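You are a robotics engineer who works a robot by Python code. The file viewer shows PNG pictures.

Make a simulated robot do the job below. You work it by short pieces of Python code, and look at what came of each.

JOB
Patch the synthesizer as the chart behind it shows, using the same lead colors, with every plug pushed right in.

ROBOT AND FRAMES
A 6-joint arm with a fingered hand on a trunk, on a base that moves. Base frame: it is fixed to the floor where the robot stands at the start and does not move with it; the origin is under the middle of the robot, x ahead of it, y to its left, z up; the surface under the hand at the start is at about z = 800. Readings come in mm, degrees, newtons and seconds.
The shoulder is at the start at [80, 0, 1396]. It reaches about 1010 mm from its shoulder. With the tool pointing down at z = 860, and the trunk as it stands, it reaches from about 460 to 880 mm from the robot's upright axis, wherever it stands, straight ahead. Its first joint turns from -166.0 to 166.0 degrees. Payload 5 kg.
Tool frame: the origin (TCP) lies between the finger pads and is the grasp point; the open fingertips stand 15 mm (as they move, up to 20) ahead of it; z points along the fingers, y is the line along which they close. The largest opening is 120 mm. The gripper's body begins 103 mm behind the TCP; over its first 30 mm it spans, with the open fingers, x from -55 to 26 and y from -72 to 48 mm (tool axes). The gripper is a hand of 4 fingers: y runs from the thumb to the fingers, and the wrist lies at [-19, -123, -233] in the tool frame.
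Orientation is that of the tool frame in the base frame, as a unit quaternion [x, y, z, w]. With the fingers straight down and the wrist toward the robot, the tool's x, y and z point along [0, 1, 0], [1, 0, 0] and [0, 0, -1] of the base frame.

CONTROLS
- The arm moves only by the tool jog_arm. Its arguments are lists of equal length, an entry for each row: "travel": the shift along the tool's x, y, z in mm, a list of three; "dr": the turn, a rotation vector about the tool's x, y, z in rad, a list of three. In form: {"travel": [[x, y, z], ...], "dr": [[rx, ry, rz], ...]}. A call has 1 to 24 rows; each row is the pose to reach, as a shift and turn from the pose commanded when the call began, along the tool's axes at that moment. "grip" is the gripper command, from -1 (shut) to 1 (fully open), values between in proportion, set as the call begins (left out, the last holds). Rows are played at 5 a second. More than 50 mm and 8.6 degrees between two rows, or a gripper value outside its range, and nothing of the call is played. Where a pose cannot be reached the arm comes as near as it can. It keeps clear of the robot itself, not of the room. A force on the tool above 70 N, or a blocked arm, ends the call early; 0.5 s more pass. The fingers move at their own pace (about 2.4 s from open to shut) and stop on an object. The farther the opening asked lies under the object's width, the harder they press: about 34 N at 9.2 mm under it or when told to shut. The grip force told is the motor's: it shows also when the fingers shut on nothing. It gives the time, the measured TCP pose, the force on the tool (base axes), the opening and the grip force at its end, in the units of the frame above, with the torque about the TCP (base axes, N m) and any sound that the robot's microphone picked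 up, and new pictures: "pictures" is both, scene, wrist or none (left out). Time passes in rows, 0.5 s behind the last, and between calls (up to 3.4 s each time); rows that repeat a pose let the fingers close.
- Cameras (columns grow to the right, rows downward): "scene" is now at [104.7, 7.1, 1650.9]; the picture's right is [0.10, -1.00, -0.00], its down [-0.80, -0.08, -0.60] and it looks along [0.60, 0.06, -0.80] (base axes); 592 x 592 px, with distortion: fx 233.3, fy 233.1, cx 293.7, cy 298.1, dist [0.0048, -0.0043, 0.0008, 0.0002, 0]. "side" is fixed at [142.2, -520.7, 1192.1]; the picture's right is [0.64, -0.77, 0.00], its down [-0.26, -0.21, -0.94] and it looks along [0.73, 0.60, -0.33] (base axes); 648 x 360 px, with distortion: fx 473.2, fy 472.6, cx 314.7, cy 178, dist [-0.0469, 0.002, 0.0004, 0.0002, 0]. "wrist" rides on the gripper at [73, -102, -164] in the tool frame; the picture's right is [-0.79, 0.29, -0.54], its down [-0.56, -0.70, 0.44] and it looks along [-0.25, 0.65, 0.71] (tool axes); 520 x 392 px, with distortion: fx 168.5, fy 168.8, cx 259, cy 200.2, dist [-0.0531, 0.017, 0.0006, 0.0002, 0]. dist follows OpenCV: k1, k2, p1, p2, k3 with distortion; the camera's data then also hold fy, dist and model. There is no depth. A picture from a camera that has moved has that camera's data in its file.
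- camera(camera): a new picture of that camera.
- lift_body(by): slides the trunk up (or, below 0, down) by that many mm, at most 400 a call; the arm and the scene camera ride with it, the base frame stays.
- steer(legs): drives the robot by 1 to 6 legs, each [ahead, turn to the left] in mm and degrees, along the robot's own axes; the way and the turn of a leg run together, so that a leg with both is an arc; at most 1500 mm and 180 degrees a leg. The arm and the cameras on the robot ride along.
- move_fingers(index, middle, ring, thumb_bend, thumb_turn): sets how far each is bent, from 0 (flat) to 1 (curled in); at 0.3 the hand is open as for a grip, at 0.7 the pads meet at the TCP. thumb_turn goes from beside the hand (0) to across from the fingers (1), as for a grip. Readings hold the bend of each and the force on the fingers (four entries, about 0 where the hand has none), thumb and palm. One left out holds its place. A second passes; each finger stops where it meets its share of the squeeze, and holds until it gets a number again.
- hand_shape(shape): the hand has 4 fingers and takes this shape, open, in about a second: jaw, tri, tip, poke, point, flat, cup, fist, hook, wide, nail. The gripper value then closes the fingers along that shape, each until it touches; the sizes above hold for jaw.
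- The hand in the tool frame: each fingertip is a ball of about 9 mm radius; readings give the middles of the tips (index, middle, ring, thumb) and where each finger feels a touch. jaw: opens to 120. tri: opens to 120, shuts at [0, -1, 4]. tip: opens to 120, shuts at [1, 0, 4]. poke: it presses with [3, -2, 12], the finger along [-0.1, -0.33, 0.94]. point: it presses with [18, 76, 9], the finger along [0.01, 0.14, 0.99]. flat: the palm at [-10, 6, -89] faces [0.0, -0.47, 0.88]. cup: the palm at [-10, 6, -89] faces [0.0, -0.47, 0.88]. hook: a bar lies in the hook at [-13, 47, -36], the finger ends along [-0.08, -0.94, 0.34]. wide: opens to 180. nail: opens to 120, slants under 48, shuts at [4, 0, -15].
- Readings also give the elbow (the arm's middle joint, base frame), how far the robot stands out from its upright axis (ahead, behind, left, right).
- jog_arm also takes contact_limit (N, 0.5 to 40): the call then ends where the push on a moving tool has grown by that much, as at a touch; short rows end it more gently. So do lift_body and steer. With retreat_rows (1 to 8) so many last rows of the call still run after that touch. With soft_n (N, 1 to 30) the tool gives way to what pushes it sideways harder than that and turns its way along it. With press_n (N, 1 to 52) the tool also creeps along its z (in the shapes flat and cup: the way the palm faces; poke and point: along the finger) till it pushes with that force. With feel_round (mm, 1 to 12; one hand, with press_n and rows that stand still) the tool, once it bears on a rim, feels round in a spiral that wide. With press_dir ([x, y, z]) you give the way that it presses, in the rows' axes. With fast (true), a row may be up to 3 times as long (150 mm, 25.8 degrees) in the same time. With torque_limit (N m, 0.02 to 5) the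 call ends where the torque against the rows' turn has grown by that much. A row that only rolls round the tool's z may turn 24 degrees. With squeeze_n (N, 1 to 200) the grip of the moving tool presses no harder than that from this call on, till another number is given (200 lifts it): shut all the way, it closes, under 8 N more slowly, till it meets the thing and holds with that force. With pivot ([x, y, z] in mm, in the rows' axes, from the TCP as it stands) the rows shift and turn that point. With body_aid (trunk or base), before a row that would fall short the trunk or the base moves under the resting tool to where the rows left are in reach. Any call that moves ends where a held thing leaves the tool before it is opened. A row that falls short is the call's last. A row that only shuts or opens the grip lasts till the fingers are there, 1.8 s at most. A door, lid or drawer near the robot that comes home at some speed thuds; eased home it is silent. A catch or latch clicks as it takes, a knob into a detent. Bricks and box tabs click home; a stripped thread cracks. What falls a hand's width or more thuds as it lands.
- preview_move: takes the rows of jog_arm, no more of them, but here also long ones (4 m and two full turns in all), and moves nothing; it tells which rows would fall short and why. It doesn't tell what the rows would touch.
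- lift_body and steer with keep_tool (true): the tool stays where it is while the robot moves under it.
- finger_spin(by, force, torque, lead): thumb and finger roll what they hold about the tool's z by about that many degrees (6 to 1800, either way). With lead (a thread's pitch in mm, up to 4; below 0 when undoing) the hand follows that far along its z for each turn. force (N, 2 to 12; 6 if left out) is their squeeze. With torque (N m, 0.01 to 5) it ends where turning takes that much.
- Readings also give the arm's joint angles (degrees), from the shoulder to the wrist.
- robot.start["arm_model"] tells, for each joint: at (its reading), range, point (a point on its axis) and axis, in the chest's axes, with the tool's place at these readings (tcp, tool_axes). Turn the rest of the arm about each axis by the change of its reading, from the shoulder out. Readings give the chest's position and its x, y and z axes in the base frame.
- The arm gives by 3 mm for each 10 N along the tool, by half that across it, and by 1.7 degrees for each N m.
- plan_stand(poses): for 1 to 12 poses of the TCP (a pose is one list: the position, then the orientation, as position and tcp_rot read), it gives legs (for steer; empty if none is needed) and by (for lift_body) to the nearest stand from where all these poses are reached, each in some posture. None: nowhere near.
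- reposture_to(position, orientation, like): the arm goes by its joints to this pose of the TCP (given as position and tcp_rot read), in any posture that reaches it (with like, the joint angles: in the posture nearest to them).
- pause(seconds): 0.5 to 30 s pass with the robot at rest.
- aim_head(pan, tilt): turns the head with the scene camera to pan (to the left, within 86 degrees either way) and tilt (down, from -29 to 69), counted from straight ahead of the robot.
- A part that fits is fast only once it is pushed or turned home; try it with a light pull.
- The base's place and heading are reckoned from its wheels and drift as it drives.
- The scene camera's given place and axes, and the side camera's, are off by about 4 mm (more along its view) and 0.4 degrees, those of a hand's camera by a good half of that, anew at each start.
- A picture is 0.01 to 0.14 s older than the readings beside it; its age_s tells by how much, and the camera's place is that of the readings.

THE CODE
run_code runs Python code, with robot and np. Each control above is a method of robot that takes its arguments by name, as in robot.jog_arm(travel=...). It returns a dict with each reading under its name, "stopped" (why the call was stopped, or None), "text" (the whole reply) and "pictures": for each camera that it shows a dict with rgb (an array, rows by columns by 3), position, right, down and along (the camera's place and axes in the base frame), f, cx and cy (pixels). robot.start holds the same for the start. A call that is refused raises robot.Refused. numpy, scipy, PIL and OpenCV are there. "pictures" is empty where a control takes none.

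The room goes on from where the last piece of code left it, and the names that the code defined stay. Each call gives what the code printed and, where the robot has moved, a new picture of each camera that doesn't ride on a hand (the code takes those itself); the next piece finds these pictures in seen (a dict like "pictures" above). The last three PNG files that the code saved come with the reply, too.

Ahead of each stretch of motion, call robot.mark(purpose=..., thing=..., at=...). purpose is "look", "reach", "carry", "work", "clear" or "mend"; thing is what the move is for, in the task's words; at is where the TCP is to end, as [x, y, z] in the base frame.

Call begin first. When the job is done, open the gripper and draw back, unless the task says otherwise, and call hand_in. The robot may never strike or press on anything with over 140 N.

Request:
begin()

```text
The code runs in /workdir/runs/start0.
clock: 0.0
position: [652.6, -291.7, 1132.5]
tcp_rot: [0.707, 0.707, 0.0, 0.0]
force: [-1.0, -1.2, 0.3]
wrist_torque: [0.0, 0.02, -0.01]
opening: 119.5
gripper_force: 0.1
shape: jaw
bend: [0.3, 0.3, 0.3, 0.3, 0.97]
finger forces: [0.1, 0.1, 0.0, 0.1, 0.0, 0.1]
fingertips: [[7.5, 67.9, 4.2], [-14.1, 69.0, 4.8], [-36.5, 69.1, 0.2], [0.0, -69.1, 2.4]]
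joint angles: [34.7, 42.7, 0.0, 98.8, 21.1, -108.5, -22.0]
elbow: [332.2, -172.0, 1124.0]
trunk travel left (down, up): [-675.0, 165.0]
robot x, y, heading: [2.1, 0.3, 0.1]
stands out: [744.0, 296.0, 338.0, 362.0]
chest position: [0.1, 0.6, 1395.3]
chest axes: [[1.0, 0.0, -0.0001], [0.0, 1.0, 0.0001], [0.0001, -0.0001, 1.0]]
head pan, tilt: [5.6, 53.1]
at 0 s; pictures: scene, side
```

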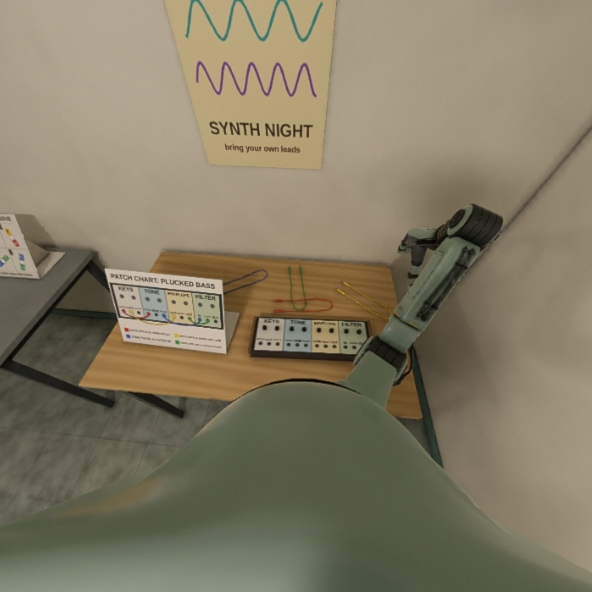

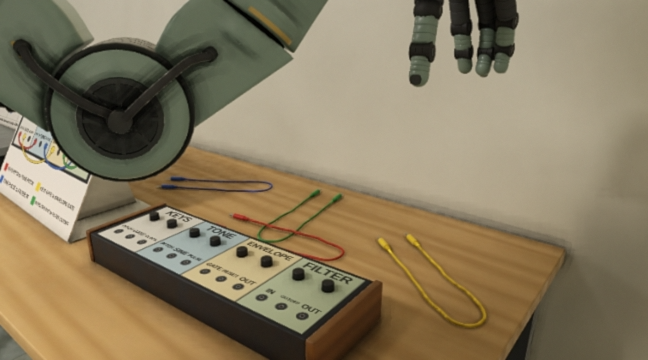

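```python
import numpy as np, cv2, json
from PIL import Image
print(robot.start.keys())
print(robot.start['arm_model'])
P=robot.start['pictures']
for k,v in P.items():
    print(k,{a:(b if a!='rgb' else b.shape) for a,b in v.items()})
def crop(img,x0,y0,x1,y1,s,name):
    c=img[y0:y1,x0:x1]
    c=cv2.resize(c,None,fx=s,fy=s,interpolation=cv2.INTER_CUBIC)
    Image.fromarray(c).save(name)
crop(P['scene']['rgb'],95,255,245,365,7,'chart.png')
crop(P['scene']['rgb'],215,250,405,370,6,'synth.png')
w=robot.camera(camera='wrist')
print(w['text'])
crop(w['pictures']['wrist']['rgb'],0,0,520,392,2,'wrist.png')
```

```text
dict_keys(['stopped', 'text', 'clock', 'position', 'tcp_rot', 'force', 'wrist_torque', 'opening', 'gripper_force', 'shape', 'bend', 'finger forces', 'fingertips', 'joint angles', 'elbow', 'trunk travel left (down, up)', 'robot x, y, heading', 'stands out', 'chest position', 'chest axes', 'head pan, tilt', 'pictures', 'arm_model'])
{'at': [34.68, 42.7, 0.0, 98.76, 21.13, -108.45, -21.98], 'range': [[-164.0, 164.0], [-66.0, 124.0], [0.0, 0.0], [2.0, 147.0], [-164.0, 164.0], [-115.0, 115.0], [-172.0, 172.0]], 'point': [[79.9, 0.2, 105.1], [79.9, 0.2, 0.1], [148.0, -47.0, -89.7], [330.3, -173.1, -272.8], [410.9, -228.9, -211.9], [529.3, -310.9, -31.1], [571.4, -310.9, -87.0]], 'axis': [[0.0001, -0.0001, -1.0], [-0.569, -0.8223, 0.0], [0.0, 0.0, 0.0], [-0.569, -0.8223, 0.0], [0.5123, -0.3545, 0.7823], [-0.2989, -0.9275, -0.2245], [0.6016, -0.0005, -0.7988]], 'slides': [False, False, False, False, False, False, False], 'tcp': [652.2, -291.6, -264.1], 'tool_axes': [[-0.0002, 1.0, -0.0007], [1.0, 0.0002, -0.0003], [-0.0003, -0.0007, -1.0]]}
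scene {'position': array([ 104.7,    7.1, 1650.9]), 'right': array([ 9.700e-02, -9.953e-01, -1.000e-04]), 'down': array([-0.7955, -0.0774, -0.601 ]), 'along': array([ 0.5982,  0.0584, -0.7992]), 'f': 233.3, 'cx': 293.7, 'cy': 298.1, 'fy': 233.1, 'dist': array([ 0.0048, -0.0043,  0.0008,  0.0002,  0.    ]), 'model': 'radial', 'age_s': 0.038, 'rgb': (592, 592, 3)}
wrist {'position': array([ 551. , -218.3, 1295.5]), 'right': array([ 0.2893, -0.7892,  0.5418]), 'down': array([-0.7003, -0.5603, -0.4423]), 'along': array([ 0.6525, -0.2515, -0.7148]), 'f': 168.5, 'cx': 259.0, 'cy': 200.2, 'fy': 168.8, 'dist': array([-0.0531,  0.017 ,  0.0006,  0.0002,  0.    ]), 'model': 'radial', 'age_s': 0.04, 'rgb': (392, 520, 3)}
side {'position': array([ 142.2, -520.7, 1192.1]), 'right': array([ 0.6358, -0.7719,  0.    ]), 'down': array([-0.258 , -0.2125, -0.9425]), 'along': array([ 0.7275,  0.5992, -0.3342]), 'f': 473.2, 'cx': 314.7, 'cy': 178.0, 'fy': 472.6, 'dist': array([-0.0469,  0.002 ,  0.0004,  0.0002,  0.    ]), 'model': 'radial', 'age_s': 0.073, 'rgb': (360, 648, 3)}
taken
at 0 s; pictures: chart.png, synth.png, wrist.png
```

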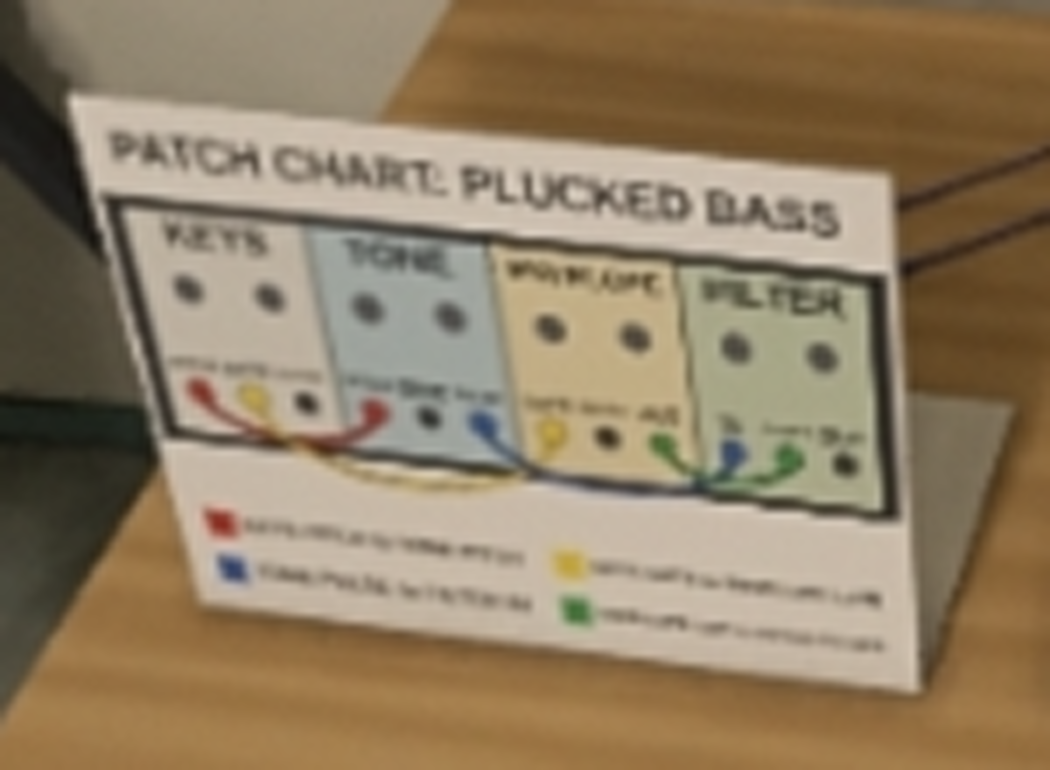

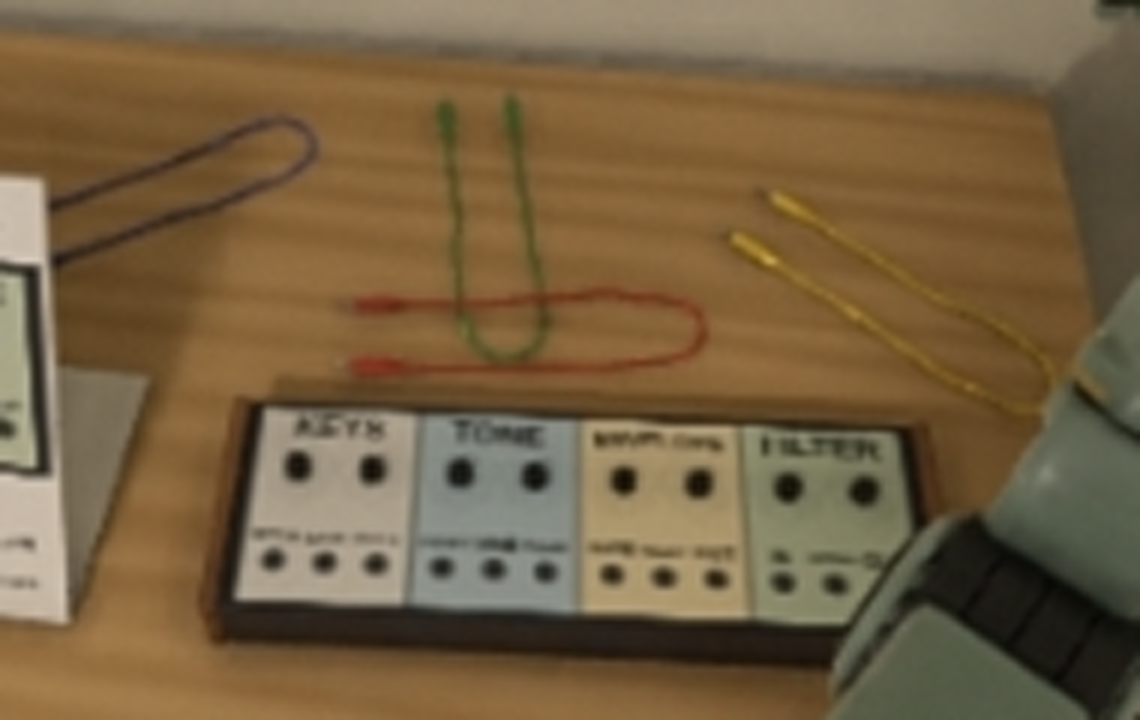

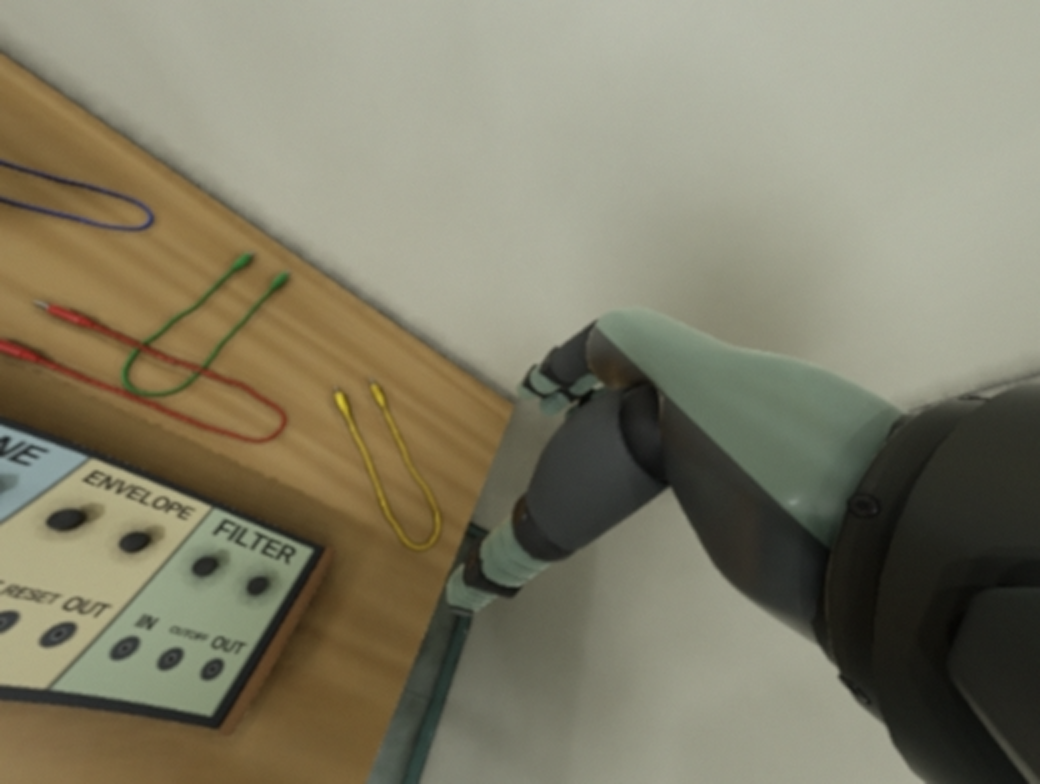

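```python
from scipy.spatial.transform import Rotation as Rot
from scipy.optimize import least_squares
def snap(cam,n=6):
    ims=[];
    for i in range(n):
        p=robot.camera(camera=cam)['pictures'][cam]; ims.append(p['rgb'].astype(np.float32))
    p=dict(p); p['rgb']=np.clip(np.mean(ims,0),0,255).astype(np.uint8); p['ims']=ims
    return p
def Kd(p):
    return np.array([[p['f'],0,p['cx']],[0,p['fy'],p['cy']],[0,0,1.]]),np.array(p['dist'],float)
def Rc(p):
    M=np.array([p['right'],p['down'],p['along']],float).T
    u,s,vt=np.linalg.svd(M); return u@vt
def ray(p,uv):
    K,d=Kd(p)
    n=cv2.undistortPointsIter(np.array(uv,float).reshape(-1,1,2),K,d,None,None,(3,100,1e-9)).reshape(-1,2)
    v=np.c_[n,np.ones(len(n))]@Rc(p).T
    v/=np.linalg.norm(v,axis=1)[:,None]
    return v
def proj(p,X):
    K,d=Kd(p); X=np.array(X,float).reshape(-1,3)
    c=(X-p['position'])@Rc(p)
    uv,_=cv2.projectPoints(c,np.zeros(3),np.zeros(3),K,d)
    return uv.reshape(-1,2)
def onz(p,uv,z):
    v=ray(p,uv); t=(z-p['position'][2])/v[:,2]
    return p['position']+v*t[:,None]
def tri(obs):
    A=np.zeros((3,3));b=np.zeros(3)
    for p,uv in obs:
        v=ray(p,uv)[0]; M=np.eye(3)-np.outer(v,v); A+=M; b+=M@p['position']
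    X=np.linalg.solve(A,b)
    return X,[np.round(proj(p,X)[0]-uv,1) for p,uv in obs]
def zoom(p,x0,y0,x1,y1,s,name,marks=None,step=10):
    img=p['rgb'] if isinstance(p,dict) else p
    x0,y0=max(0,int(x0)),max(0,int(y0)); x1=min(img.shape[1],int(x1)); y1=min(img.shape[0],int(y1))
    c=cv2.resize(img[y0:y1,x0:x1],None,fx=s,fy=s,interpolation=cv2.INTER_CUBIC).copy()
    f=lambda u,v:(int(round((u-x0+.5)*s-.5)),int(round((v-y0+.5)*s-.5)))
    for u in range((x0//step+1)*step,x1,step):
        a=f(u,y0)[0]; cv2.line(c,(a,0),(a,8),(255,255,255),1); cv2.putText(c,str(u),(a-12,20),0,0.38,(255,255,255),1)
    for v in range((y0//step+1)*step,y1,step):
        a=f(x0,v)[1]; cv2.line(c,(0,a),(8,a),(255,255,255),1); cv2.putText(c,str(v),(10,a+4),0,0.38,(255,255,255),1)
    if marks is not None:
        for m in np.array(marks).reshape(-1,2):
            if np.all(np.abs(m)<5000): cv2.drawMarker(c,f(*m),(255,0,255),cv2.MARKER_CROSS,9,1)
    if name: Image.fromarray(c).save(name)
    return c
S0=snap('scene',10); D0=snap('side',10); W0=snap('wrist',10)
zoom(D0,80,190,390,360,4,'a.png',step=20)
zoom(D0,150,165,430,265,5,'b.png',step=20)
zoom(W0,0,100,240,392,4,'c.png',step=20)
```

```text
at 0 s; pictures: a.png, b.png, c.png
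```

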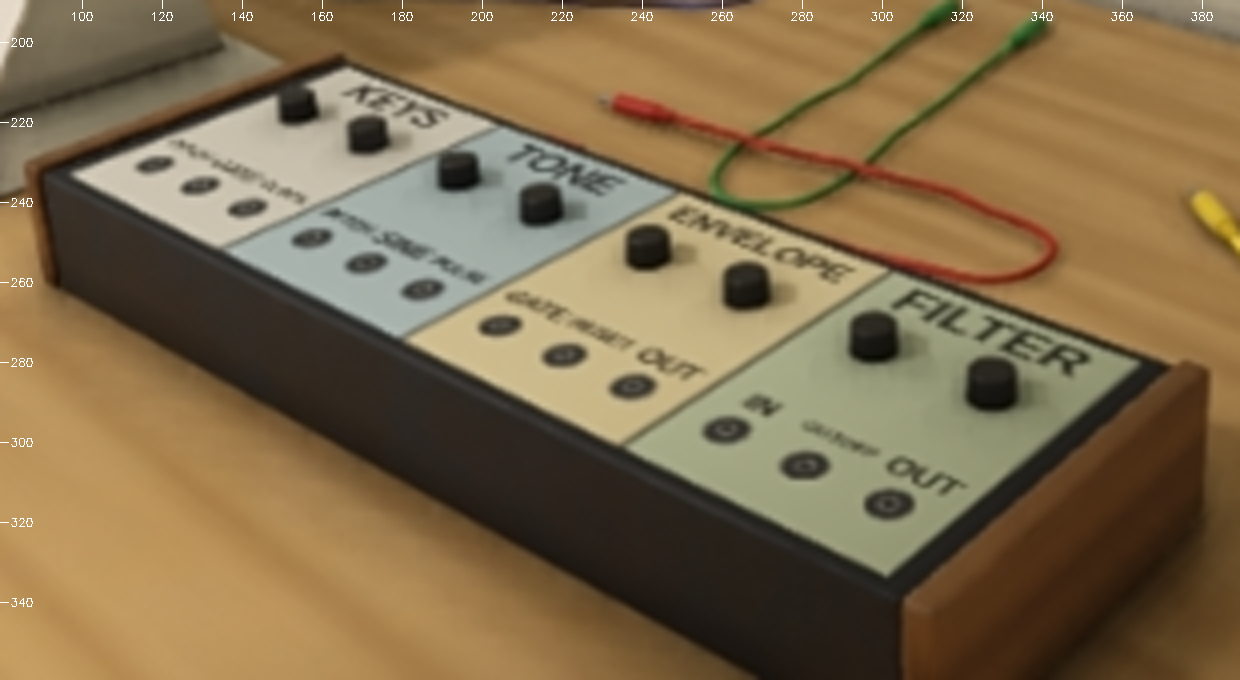

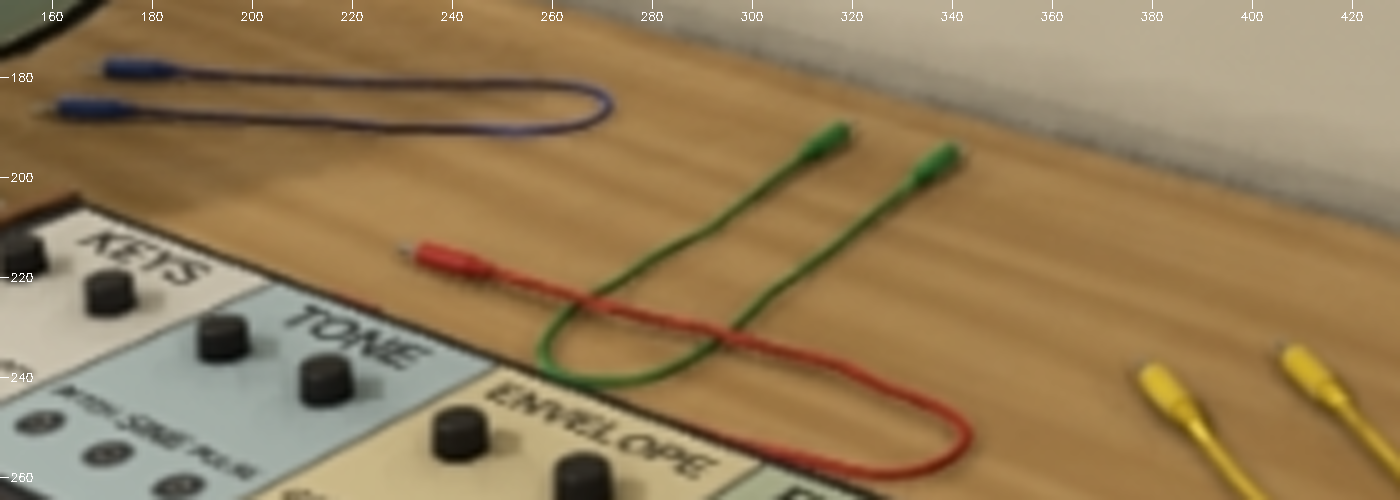

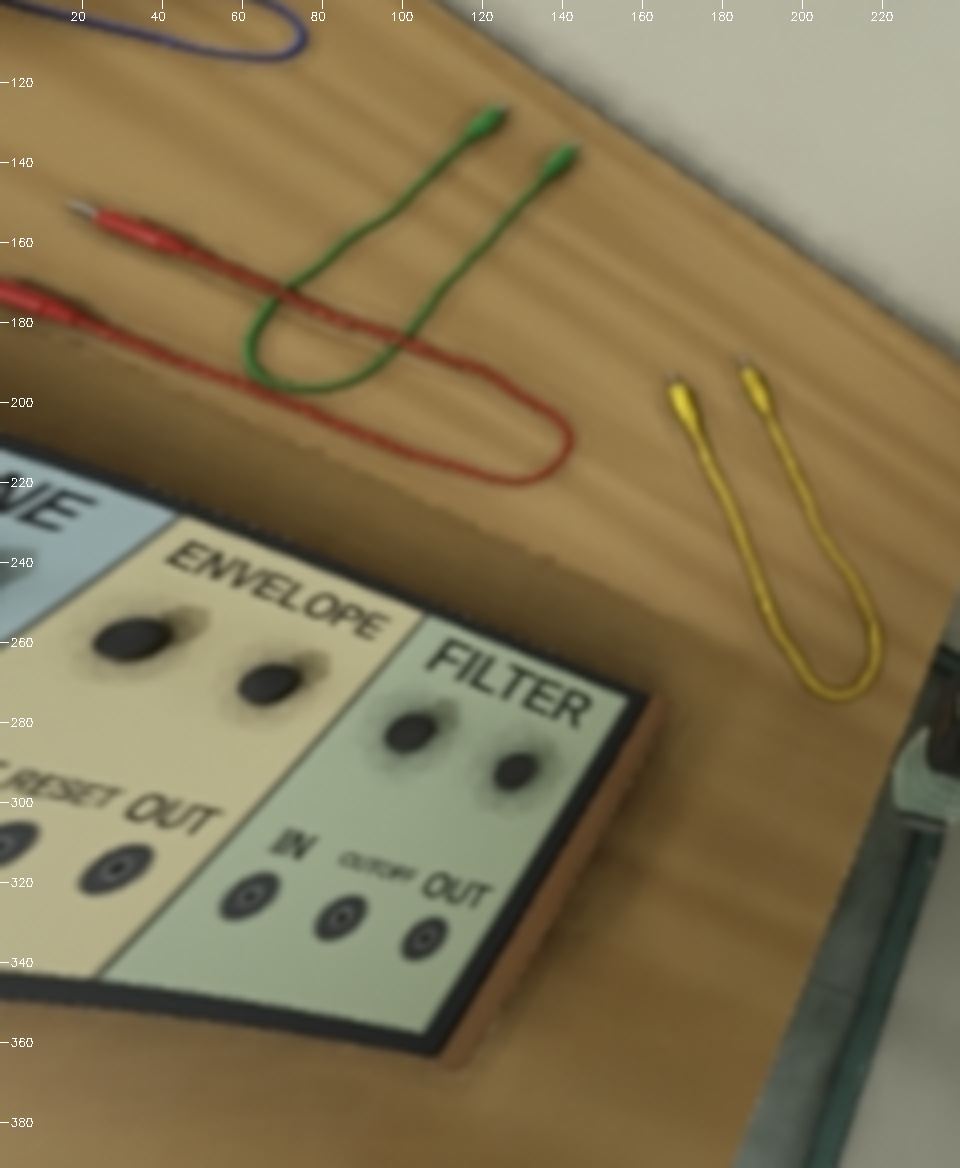

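```python
def blob(p,uv,r):
    g=p['rgb'].astype(float).mean(2)
    u,v=uv
    for it in range(4):
        x0,x1=int(round(u-r[0])),int(round(u+r[0]))+1; y0,y1=int(round(v-r[1])),int(round(v+r[1]))+1
        x0=max(x0,0);y0=max(y0,0)
        c=g[y0:y1,x0:x1]; hi=np.percentile(c,85); lo=np.percentile(c,8)
        Y,X=np.mgrid[y0:y0+c.shape[0],x0:x0+c.shape[1]]
        w=np.clip((hi*0.75+lo*0.25-c)/(0.5*(hi-lo)),0,1)*((((X-u)/r[0])**2+((Y-v)/r[1])**2)<1.05)
        u,v=(w*X).sum()/w.sum(),(w*Y).sum()/w.sum()
    return np.array([u,v])
side_j=[(155,165),(200,185),(248,208),(311,238),(365,263),(422,290),(500,325),(564,355),(632,386),(726,429),(804,465),(889,503)]
side_j=[blob(D0,(80+(a+.5)/4-.5,190+(b+.5)/4-.5),(6.5+0.1*i,3.6+0.17*i)) for i,(a,b) in enumerate(side_j)]
sc=[(273,559),(324,562),(375,564),(441,567),(493,569),(545,572),(612,574),(664,577),(717,579),(783,582),(836,584)]
sc_j=[blob(S0,(215+(a+.5)/6-.5,250+(b+.5)/6-.5),(3.3,2.8)) for a,b in sc]
wr={8:(116,868),9:(250,895),10:(341,918),11:(424,938)}
wr_j={k:blob(W0,((a+.5)/4-.5,100+(b+.5)/4-.5),(11 if k==8 else 9,8)) for k,(a,b) in wr.items()}
J=[]
for i in range(12):
    obs=[(D0,side_j[i])]
    if i<11: obs.append((S0,sc_j[i]))
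    if i in wr_j: obs.append((W0,wr_j[i]))
    X,e=tri(obs); J.append(X); print(i+1,X.round(1),e)
J=np.array(J)
print(np.linalg.norm(np.diff(J,axis=0),axis=1))
zoom(S0,260,255,400,325,9,'a.png')
zoom(D0,360,220,500,340,8,'b.png')
zoom(D0,150,165,280,230,10,'c.png')
```

```text
1 [477.7 170.5 854.2] [array([ 1.6, -1. ]), array([-0.3,  0.8])]
2 [479.2 138.6 854. ] [array([ 1.5, -1. ]), array([-0.3,  0.7])]
3 [481.2 106.6 854. ] [array([ 1.6, -1.1]), array([-0.3,  0.7])]
4 [483.1  65.5 853.8] [array([ 1.5, -1. ]), array([-0.2,  0.6])]
5 [485.3  33.6 853.6] [array([ 1.5, -1.1]), array([-0.3,  0.7])]
6 [486.8   1.5 853.4] [array([ 1.4, -1. ]), array([-0.2,  0.6])]
7 [489.2 -39.4 853. ] [array([ 1.4, -1.1]), array([-0.2,  0.6])]
8 [490.7 -71.6 852.9] [array([ 1.3, -1. ]), array([-0.2,  0.5])]
9 [ 490.8 -104.5  854.5] [array([ 0.6, -1.4]), array([0.1, 0.9]), array([ 1.2, -1.4])]
10 [ 493.  -145.3  854.1] [array([ 0.5, -1.3]), array([0.1, 0.8]), array([ 1. , -1.1])]
11 [ 494.9 -177.1  854. ] [array([ 0.3, -1.5]), array([0.1, 0.8]), array([ 1. , -1.2])]
12 [ 495.4 -209.3  852.5] [array([-0.5, -0. ]), array([ 0.4, -0.2])]
[31.91415699 32.05916178 41.1388995  32.0326499  32.08777157 40.93261301
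 32.3153987  32.90978964 40.87967194 31.82461355 32.28572608]
at 0 s; pictures: a.png, b.png, c.png
```

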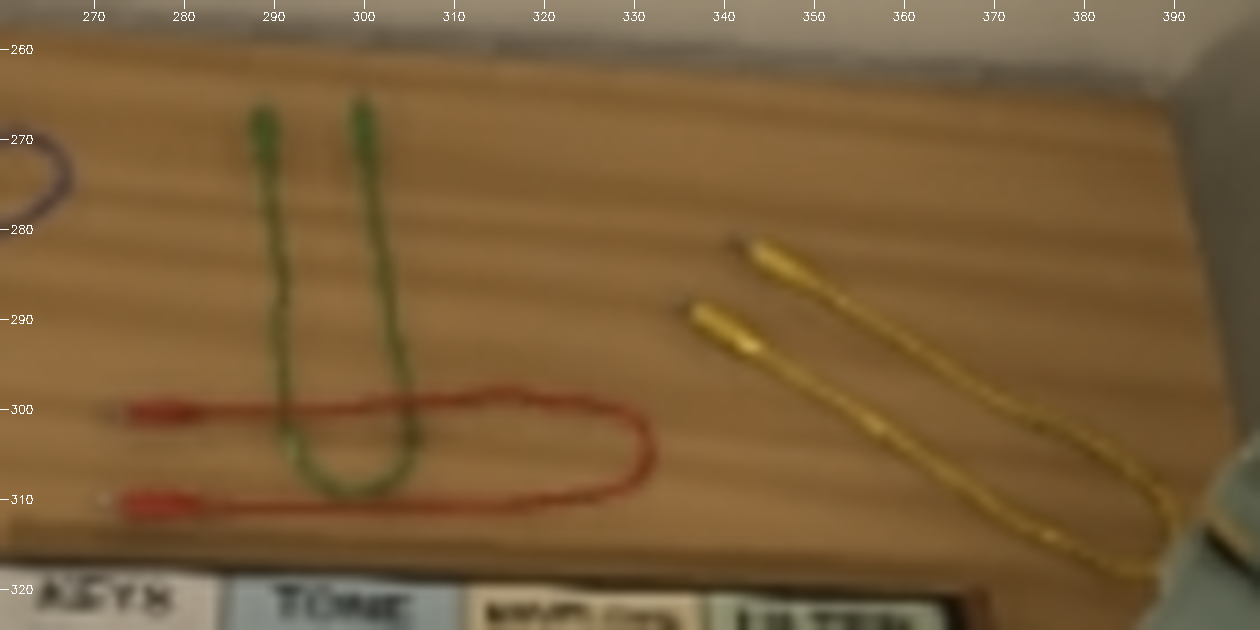

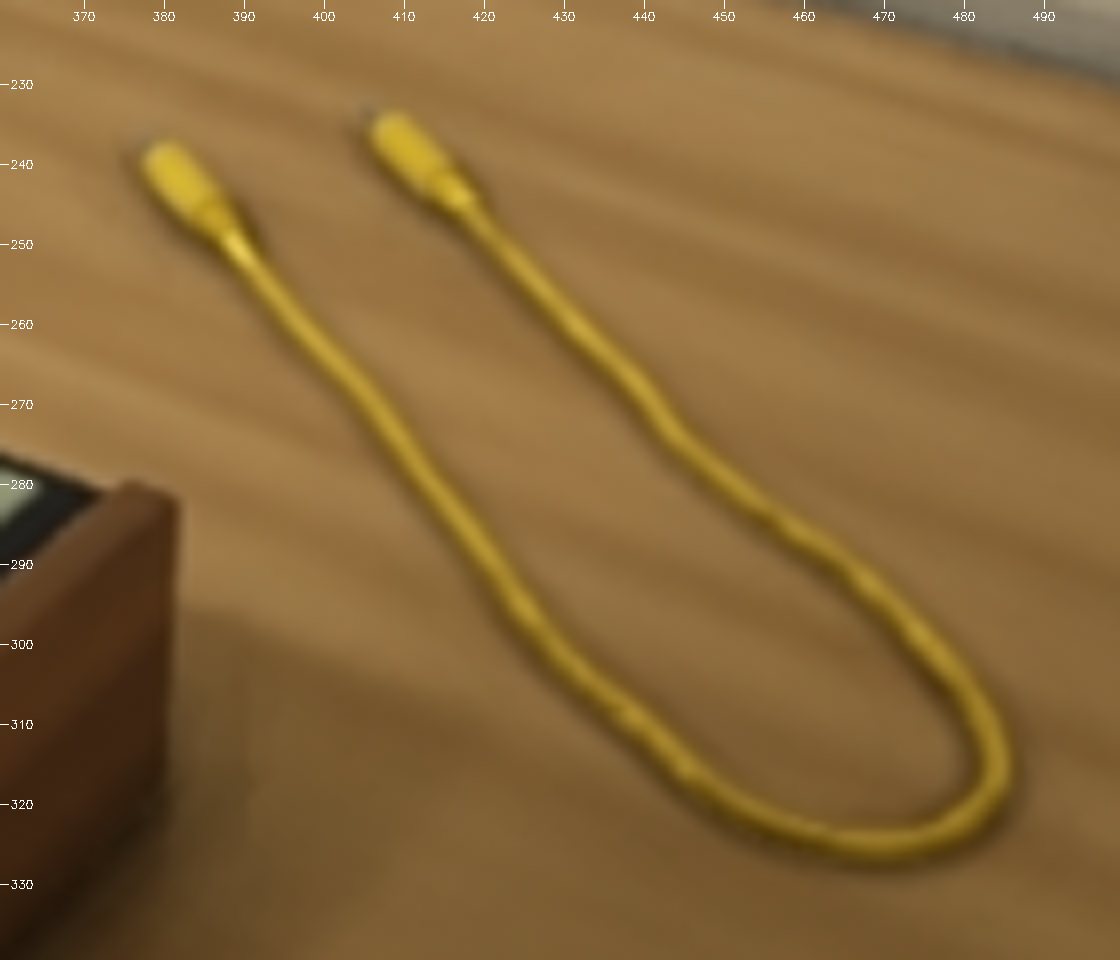

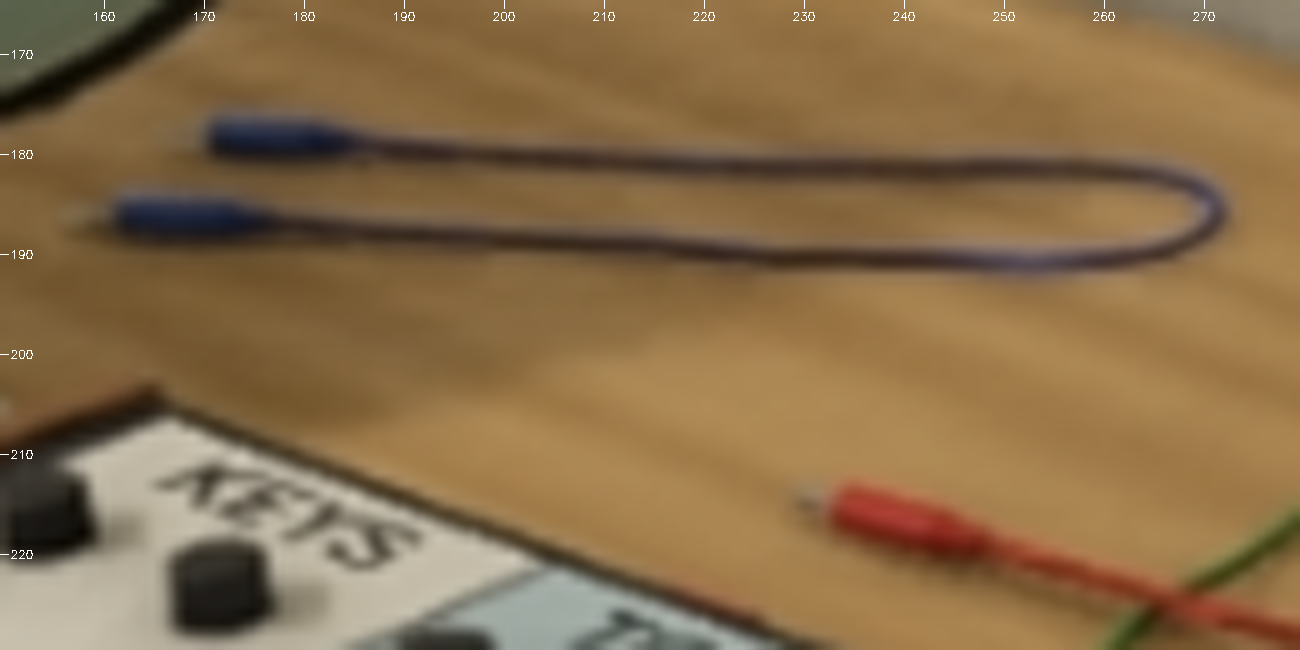

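```python
def zp(x0,y0,s,a,b): return np.array([x0+(a+.5)/s-.5,y0+(b+.5)/s-.5])
Sz=lambda a,b:zp(260,255,9,a,b); Da=lambda a,b:zp(80,190,4,a,b); Db=lambda a,b:zp(150,165,5,a,b); Dy=lambda a,b:zp(360,220,8,a,b); Dc=lambda a,b:zp(150,165,10,a,b); Wz=lambda a,b:zp(0,100,4,a,b); Ss=lambda a,b:zp(215,250,6,a,b); Sc=lambda a,b:zp(95,255,7,a,b)
pts={
'redfar_front':[(S0,Sz(125,414)),(D0,Dc(835,503)),(W0,Wz(98,217))],
'redfar_back':[(S0,Sz(205,414)),(D0,Dc(985,543)),(W0,Wz(188,250))],
'y1_front':[(S0,Sz(692,310)),(D0,Dy(160,158)),(W0,Wz(677,388))],
'y1_back':[(S0,Sz(757,350)),(D0,Dy(238,245)),(W0,Wz(693,432))],
'y2_front':[(S0,Sz(752,250)),(D0,Dy(386,128)),(W0,Wz(748,372))],
'y2_back':[(S0,Sz(812,281)),(D0,Dy(466,203)),(W0,Wz(766,412))],
'g1_front':[(S0,Sz(263,110)),(D0,Db(845,131)),(W0,Wz(500,113))],
'g2_front':[(S0,Sz(361,101)),(D0,Db(953,151)),(W0,Wz(572,151))],
'g1_back':[(S0,Sz(266,165)),(D0,Db(803,160)),(W0,Wz(466,138))],
'g2_back':[(S0,Sz(367,158)),(D0,Db(915,183)),(W0,Wz(542,178))],
'panelFL':[(S0,Ss(236,598)),(D0,Da(70,175))],
'panelBL':[(S0,Ss(263,406)),(D0,Da(346,67))],
'panelBR':[(S0,Ss(901,430)),(D0,Da(1141,358)),(W0,Wz(628,697))],
'panelFR':[(D0,Da(887,577)),(W0,Wz(424,1034))],
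'panelF3':[(S0,Ss(752,619)),(D0,Da(622,445)),(W0,Wz(98,976))],
'panelB3':[(S0,Ss(741,425)),(D0,Da(891,273)),(W0,Wz(425,614))],
'knob8':[(S0,Ss(864,490)),(D0,Da(992,367)),(W0,Wz(514,773))],
'knob1':[(S0,Ss(297,464)),(D0,Da(296,93))],
}
for k,o in pts.items():
    X,e=tri(o); print(k,X.round(1),e, [onz(p,uv,805)[0][:2].round(1) for p,uv in o])
print('blue',onz(D0,[Dc(117,215),Dc(265,220),Dc(60,214),Dc(208,136),Dc(355,143),Dc(1222,210)],805).round(1))
print('rednear',onz(S0,[Sz(120,504),Sz(205,507)],805).round(1))
print('chart base',onz(S0,[Sc(200,603),Sc(920,690),Sc(1015,403)],800).round(1))
print('table',onz(S0,[(80,386),(421,418),(389,266),(160,251)],800).round(1))
zoom(D0,0,100,160,260,6,'a.png',step=20)
zoom(S0,60,230,440,440,3,'b.png',step=20)
```

```text
redfar_front [708.4 156.8 807.5] [array([0.1, 0.9]), array([ 0.3, -0.7]), array([ 0.8, -1.1])] [array([715.2, 158.3]), array([709.3, 159. ]), array([706.3, 157.2])]
redfar_back [713.3 118.6 808.7] [array([-0.2,  0.6]), array([ 0.2, -1. ]), array([1.3, 0.1])] [array([719.1, 118.5]), array([715.2, 121.4]), array([713.3, 122.5])]
y1_front [ 804.9 -125.1  805.6] [array([0.1, 0.8]), array([-0.2, -0.5]), array([ 0.6, -0.9])] [array([ 810.2, -124.7]), array([ 804.4, -126. ]), array([ 801.7, -125.5])]
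y1_back [ 783.1 -156.7  804. ] [array([-0.2,  0.8]), array([-1.2, -0.8]), array([ 1.6, -0.5])] [array([ 786.9, -157.5]), array([ 780.1, -160.9]), array([ 778.9, -154.3])]
y2_front [ 849.4 -157.1  805.7] [array([0.1, 0.7]), array([-0.5, -0.4]), array([ 0.7, -0.8])] [array([ 854.6, -156.9]), array([ 849.9, -157.9]), array([ 845.9, -156.9])]
y2_back [ 829.5 -187.4  805.2] [array([0., 1.]), array([-0.8, -0.7]), array([ 1.1, -1. ])] [array([ 836.1, -187.6]), array([ 828.4, -189.6]), array([ 824.6, -186.5])]
g1_front [923.8 112.  806.1] [array([-0. ,  1.1]), array([-0.1, -0.6]), array([ 1.1, -1. ])] [array([932.5, 112.8]), array([923.1, 111. ]), array([919.1, 111.5])]
g2_front [933.4  58.1 807.2] [array([-0.1,  1.3]), array([-0.2, -0.7]), array([ 1.2, -1.2])] [array([944.8,  58.7]), array([934.4,  58.3]), array([928.2,  58.1])]
g1_back [886.  106.4 804.9] [array([-0.1,  0.7]), array([-0.5, -0.6]), array([ 1.2, -0.5])] [array([890.8, 106.6]), array([883.7, 102.9]), array([882.1, 106.8])]
g2_back [894.9  51.7 805.5] [array([-0.1,  0.9]), array([-0.8, -0.7]), array([ 1.5, -0.6])] [array([901.4,  51.8]), array([893.9,  48.6]), array([890.3,  52.9])]
panelFL [450.2 188.2 854.1] [array([-0.3,  0.8]), array([ 1.7, -1. ])] [array([474.7, 198.9]), array([490.8, 289.4])]
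panelBL [587.9 197.8 854.4] [array([-0.3,  0.7]), array([ 1.3, -0.9])] [array([621.3, 209. ]), array([648.4, 300.9])]
panelBR [ 608.2 -223.9  856.8] [array([-0.5,  0.8]), array([ 0.2, -1.7]), array([ 1.3, -0.2])] [array([ 645.2, -241.3]), array([ 676.1, -180.3]), array([ 613.4, -222.3])]
panelFR [ 470.1 -231.3  852.3] [array([-0., -0.]), array([ 0., -0.])] [array([ 515.8, -191. ]), array([ 461.4, -232.6])]
panelF3 [ 466.8 -126.4  853.9] [array([0.2, 0.9]), array([ 0.8, -1.3]), array([ 0.9, -1.7])] [array([ 492.6, -133.9]), array([510.9, -71. ]), array([ 455.8, -117.1])]
panelB3 [ 601.8 -119.8  855.5] [array([-0.3,  1. ]), array([ 0.5, -1.9]), array([ 1.5, -0.5])] [array([ 638.4, -129.4]), array([665.4, -63.3]), array([ 605.6, -107. ])]
knob8 [ 559.  -197.8  864.5] [array([0.3, 0.3]), array([-0.7, -0.2]), array([ 0.3, -0.8])] [array([ 594.4, -212. ]), array([ 634.9, -140.2]), array([ 558.5, -195.4])]
knob1 [540.9 164.9 865.8] [array([-0.2,  0.4]), array([ 0.9, -0.6])] [array([576.9, 176.7]), array([612.2, 291.3])]
blue [[712.2 415.4 805. ]
 [732.5 385.6 805. ]
 [704.  426.5 805. ]
 [758.6 446.4 805. ]
 [778.6 414.  805. ]
 [879.9 217.3 805. ]]
rednear [[661.3 152.6 805. ]
 [663.6 111.4 805. ]]
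chart base [[462.9 729.2 800. ]
 [450.6 304.4 800. ]
 [642.3 297.  800. ]]
table [[ 279.3  787.7  800. ]
 [ 291.5 -394.7  800. ]
 [ 992.3 -393.3  800. ]
 [ 988.1  816.   800. ]]
at 0 s; pictures: a.png, b.png
```

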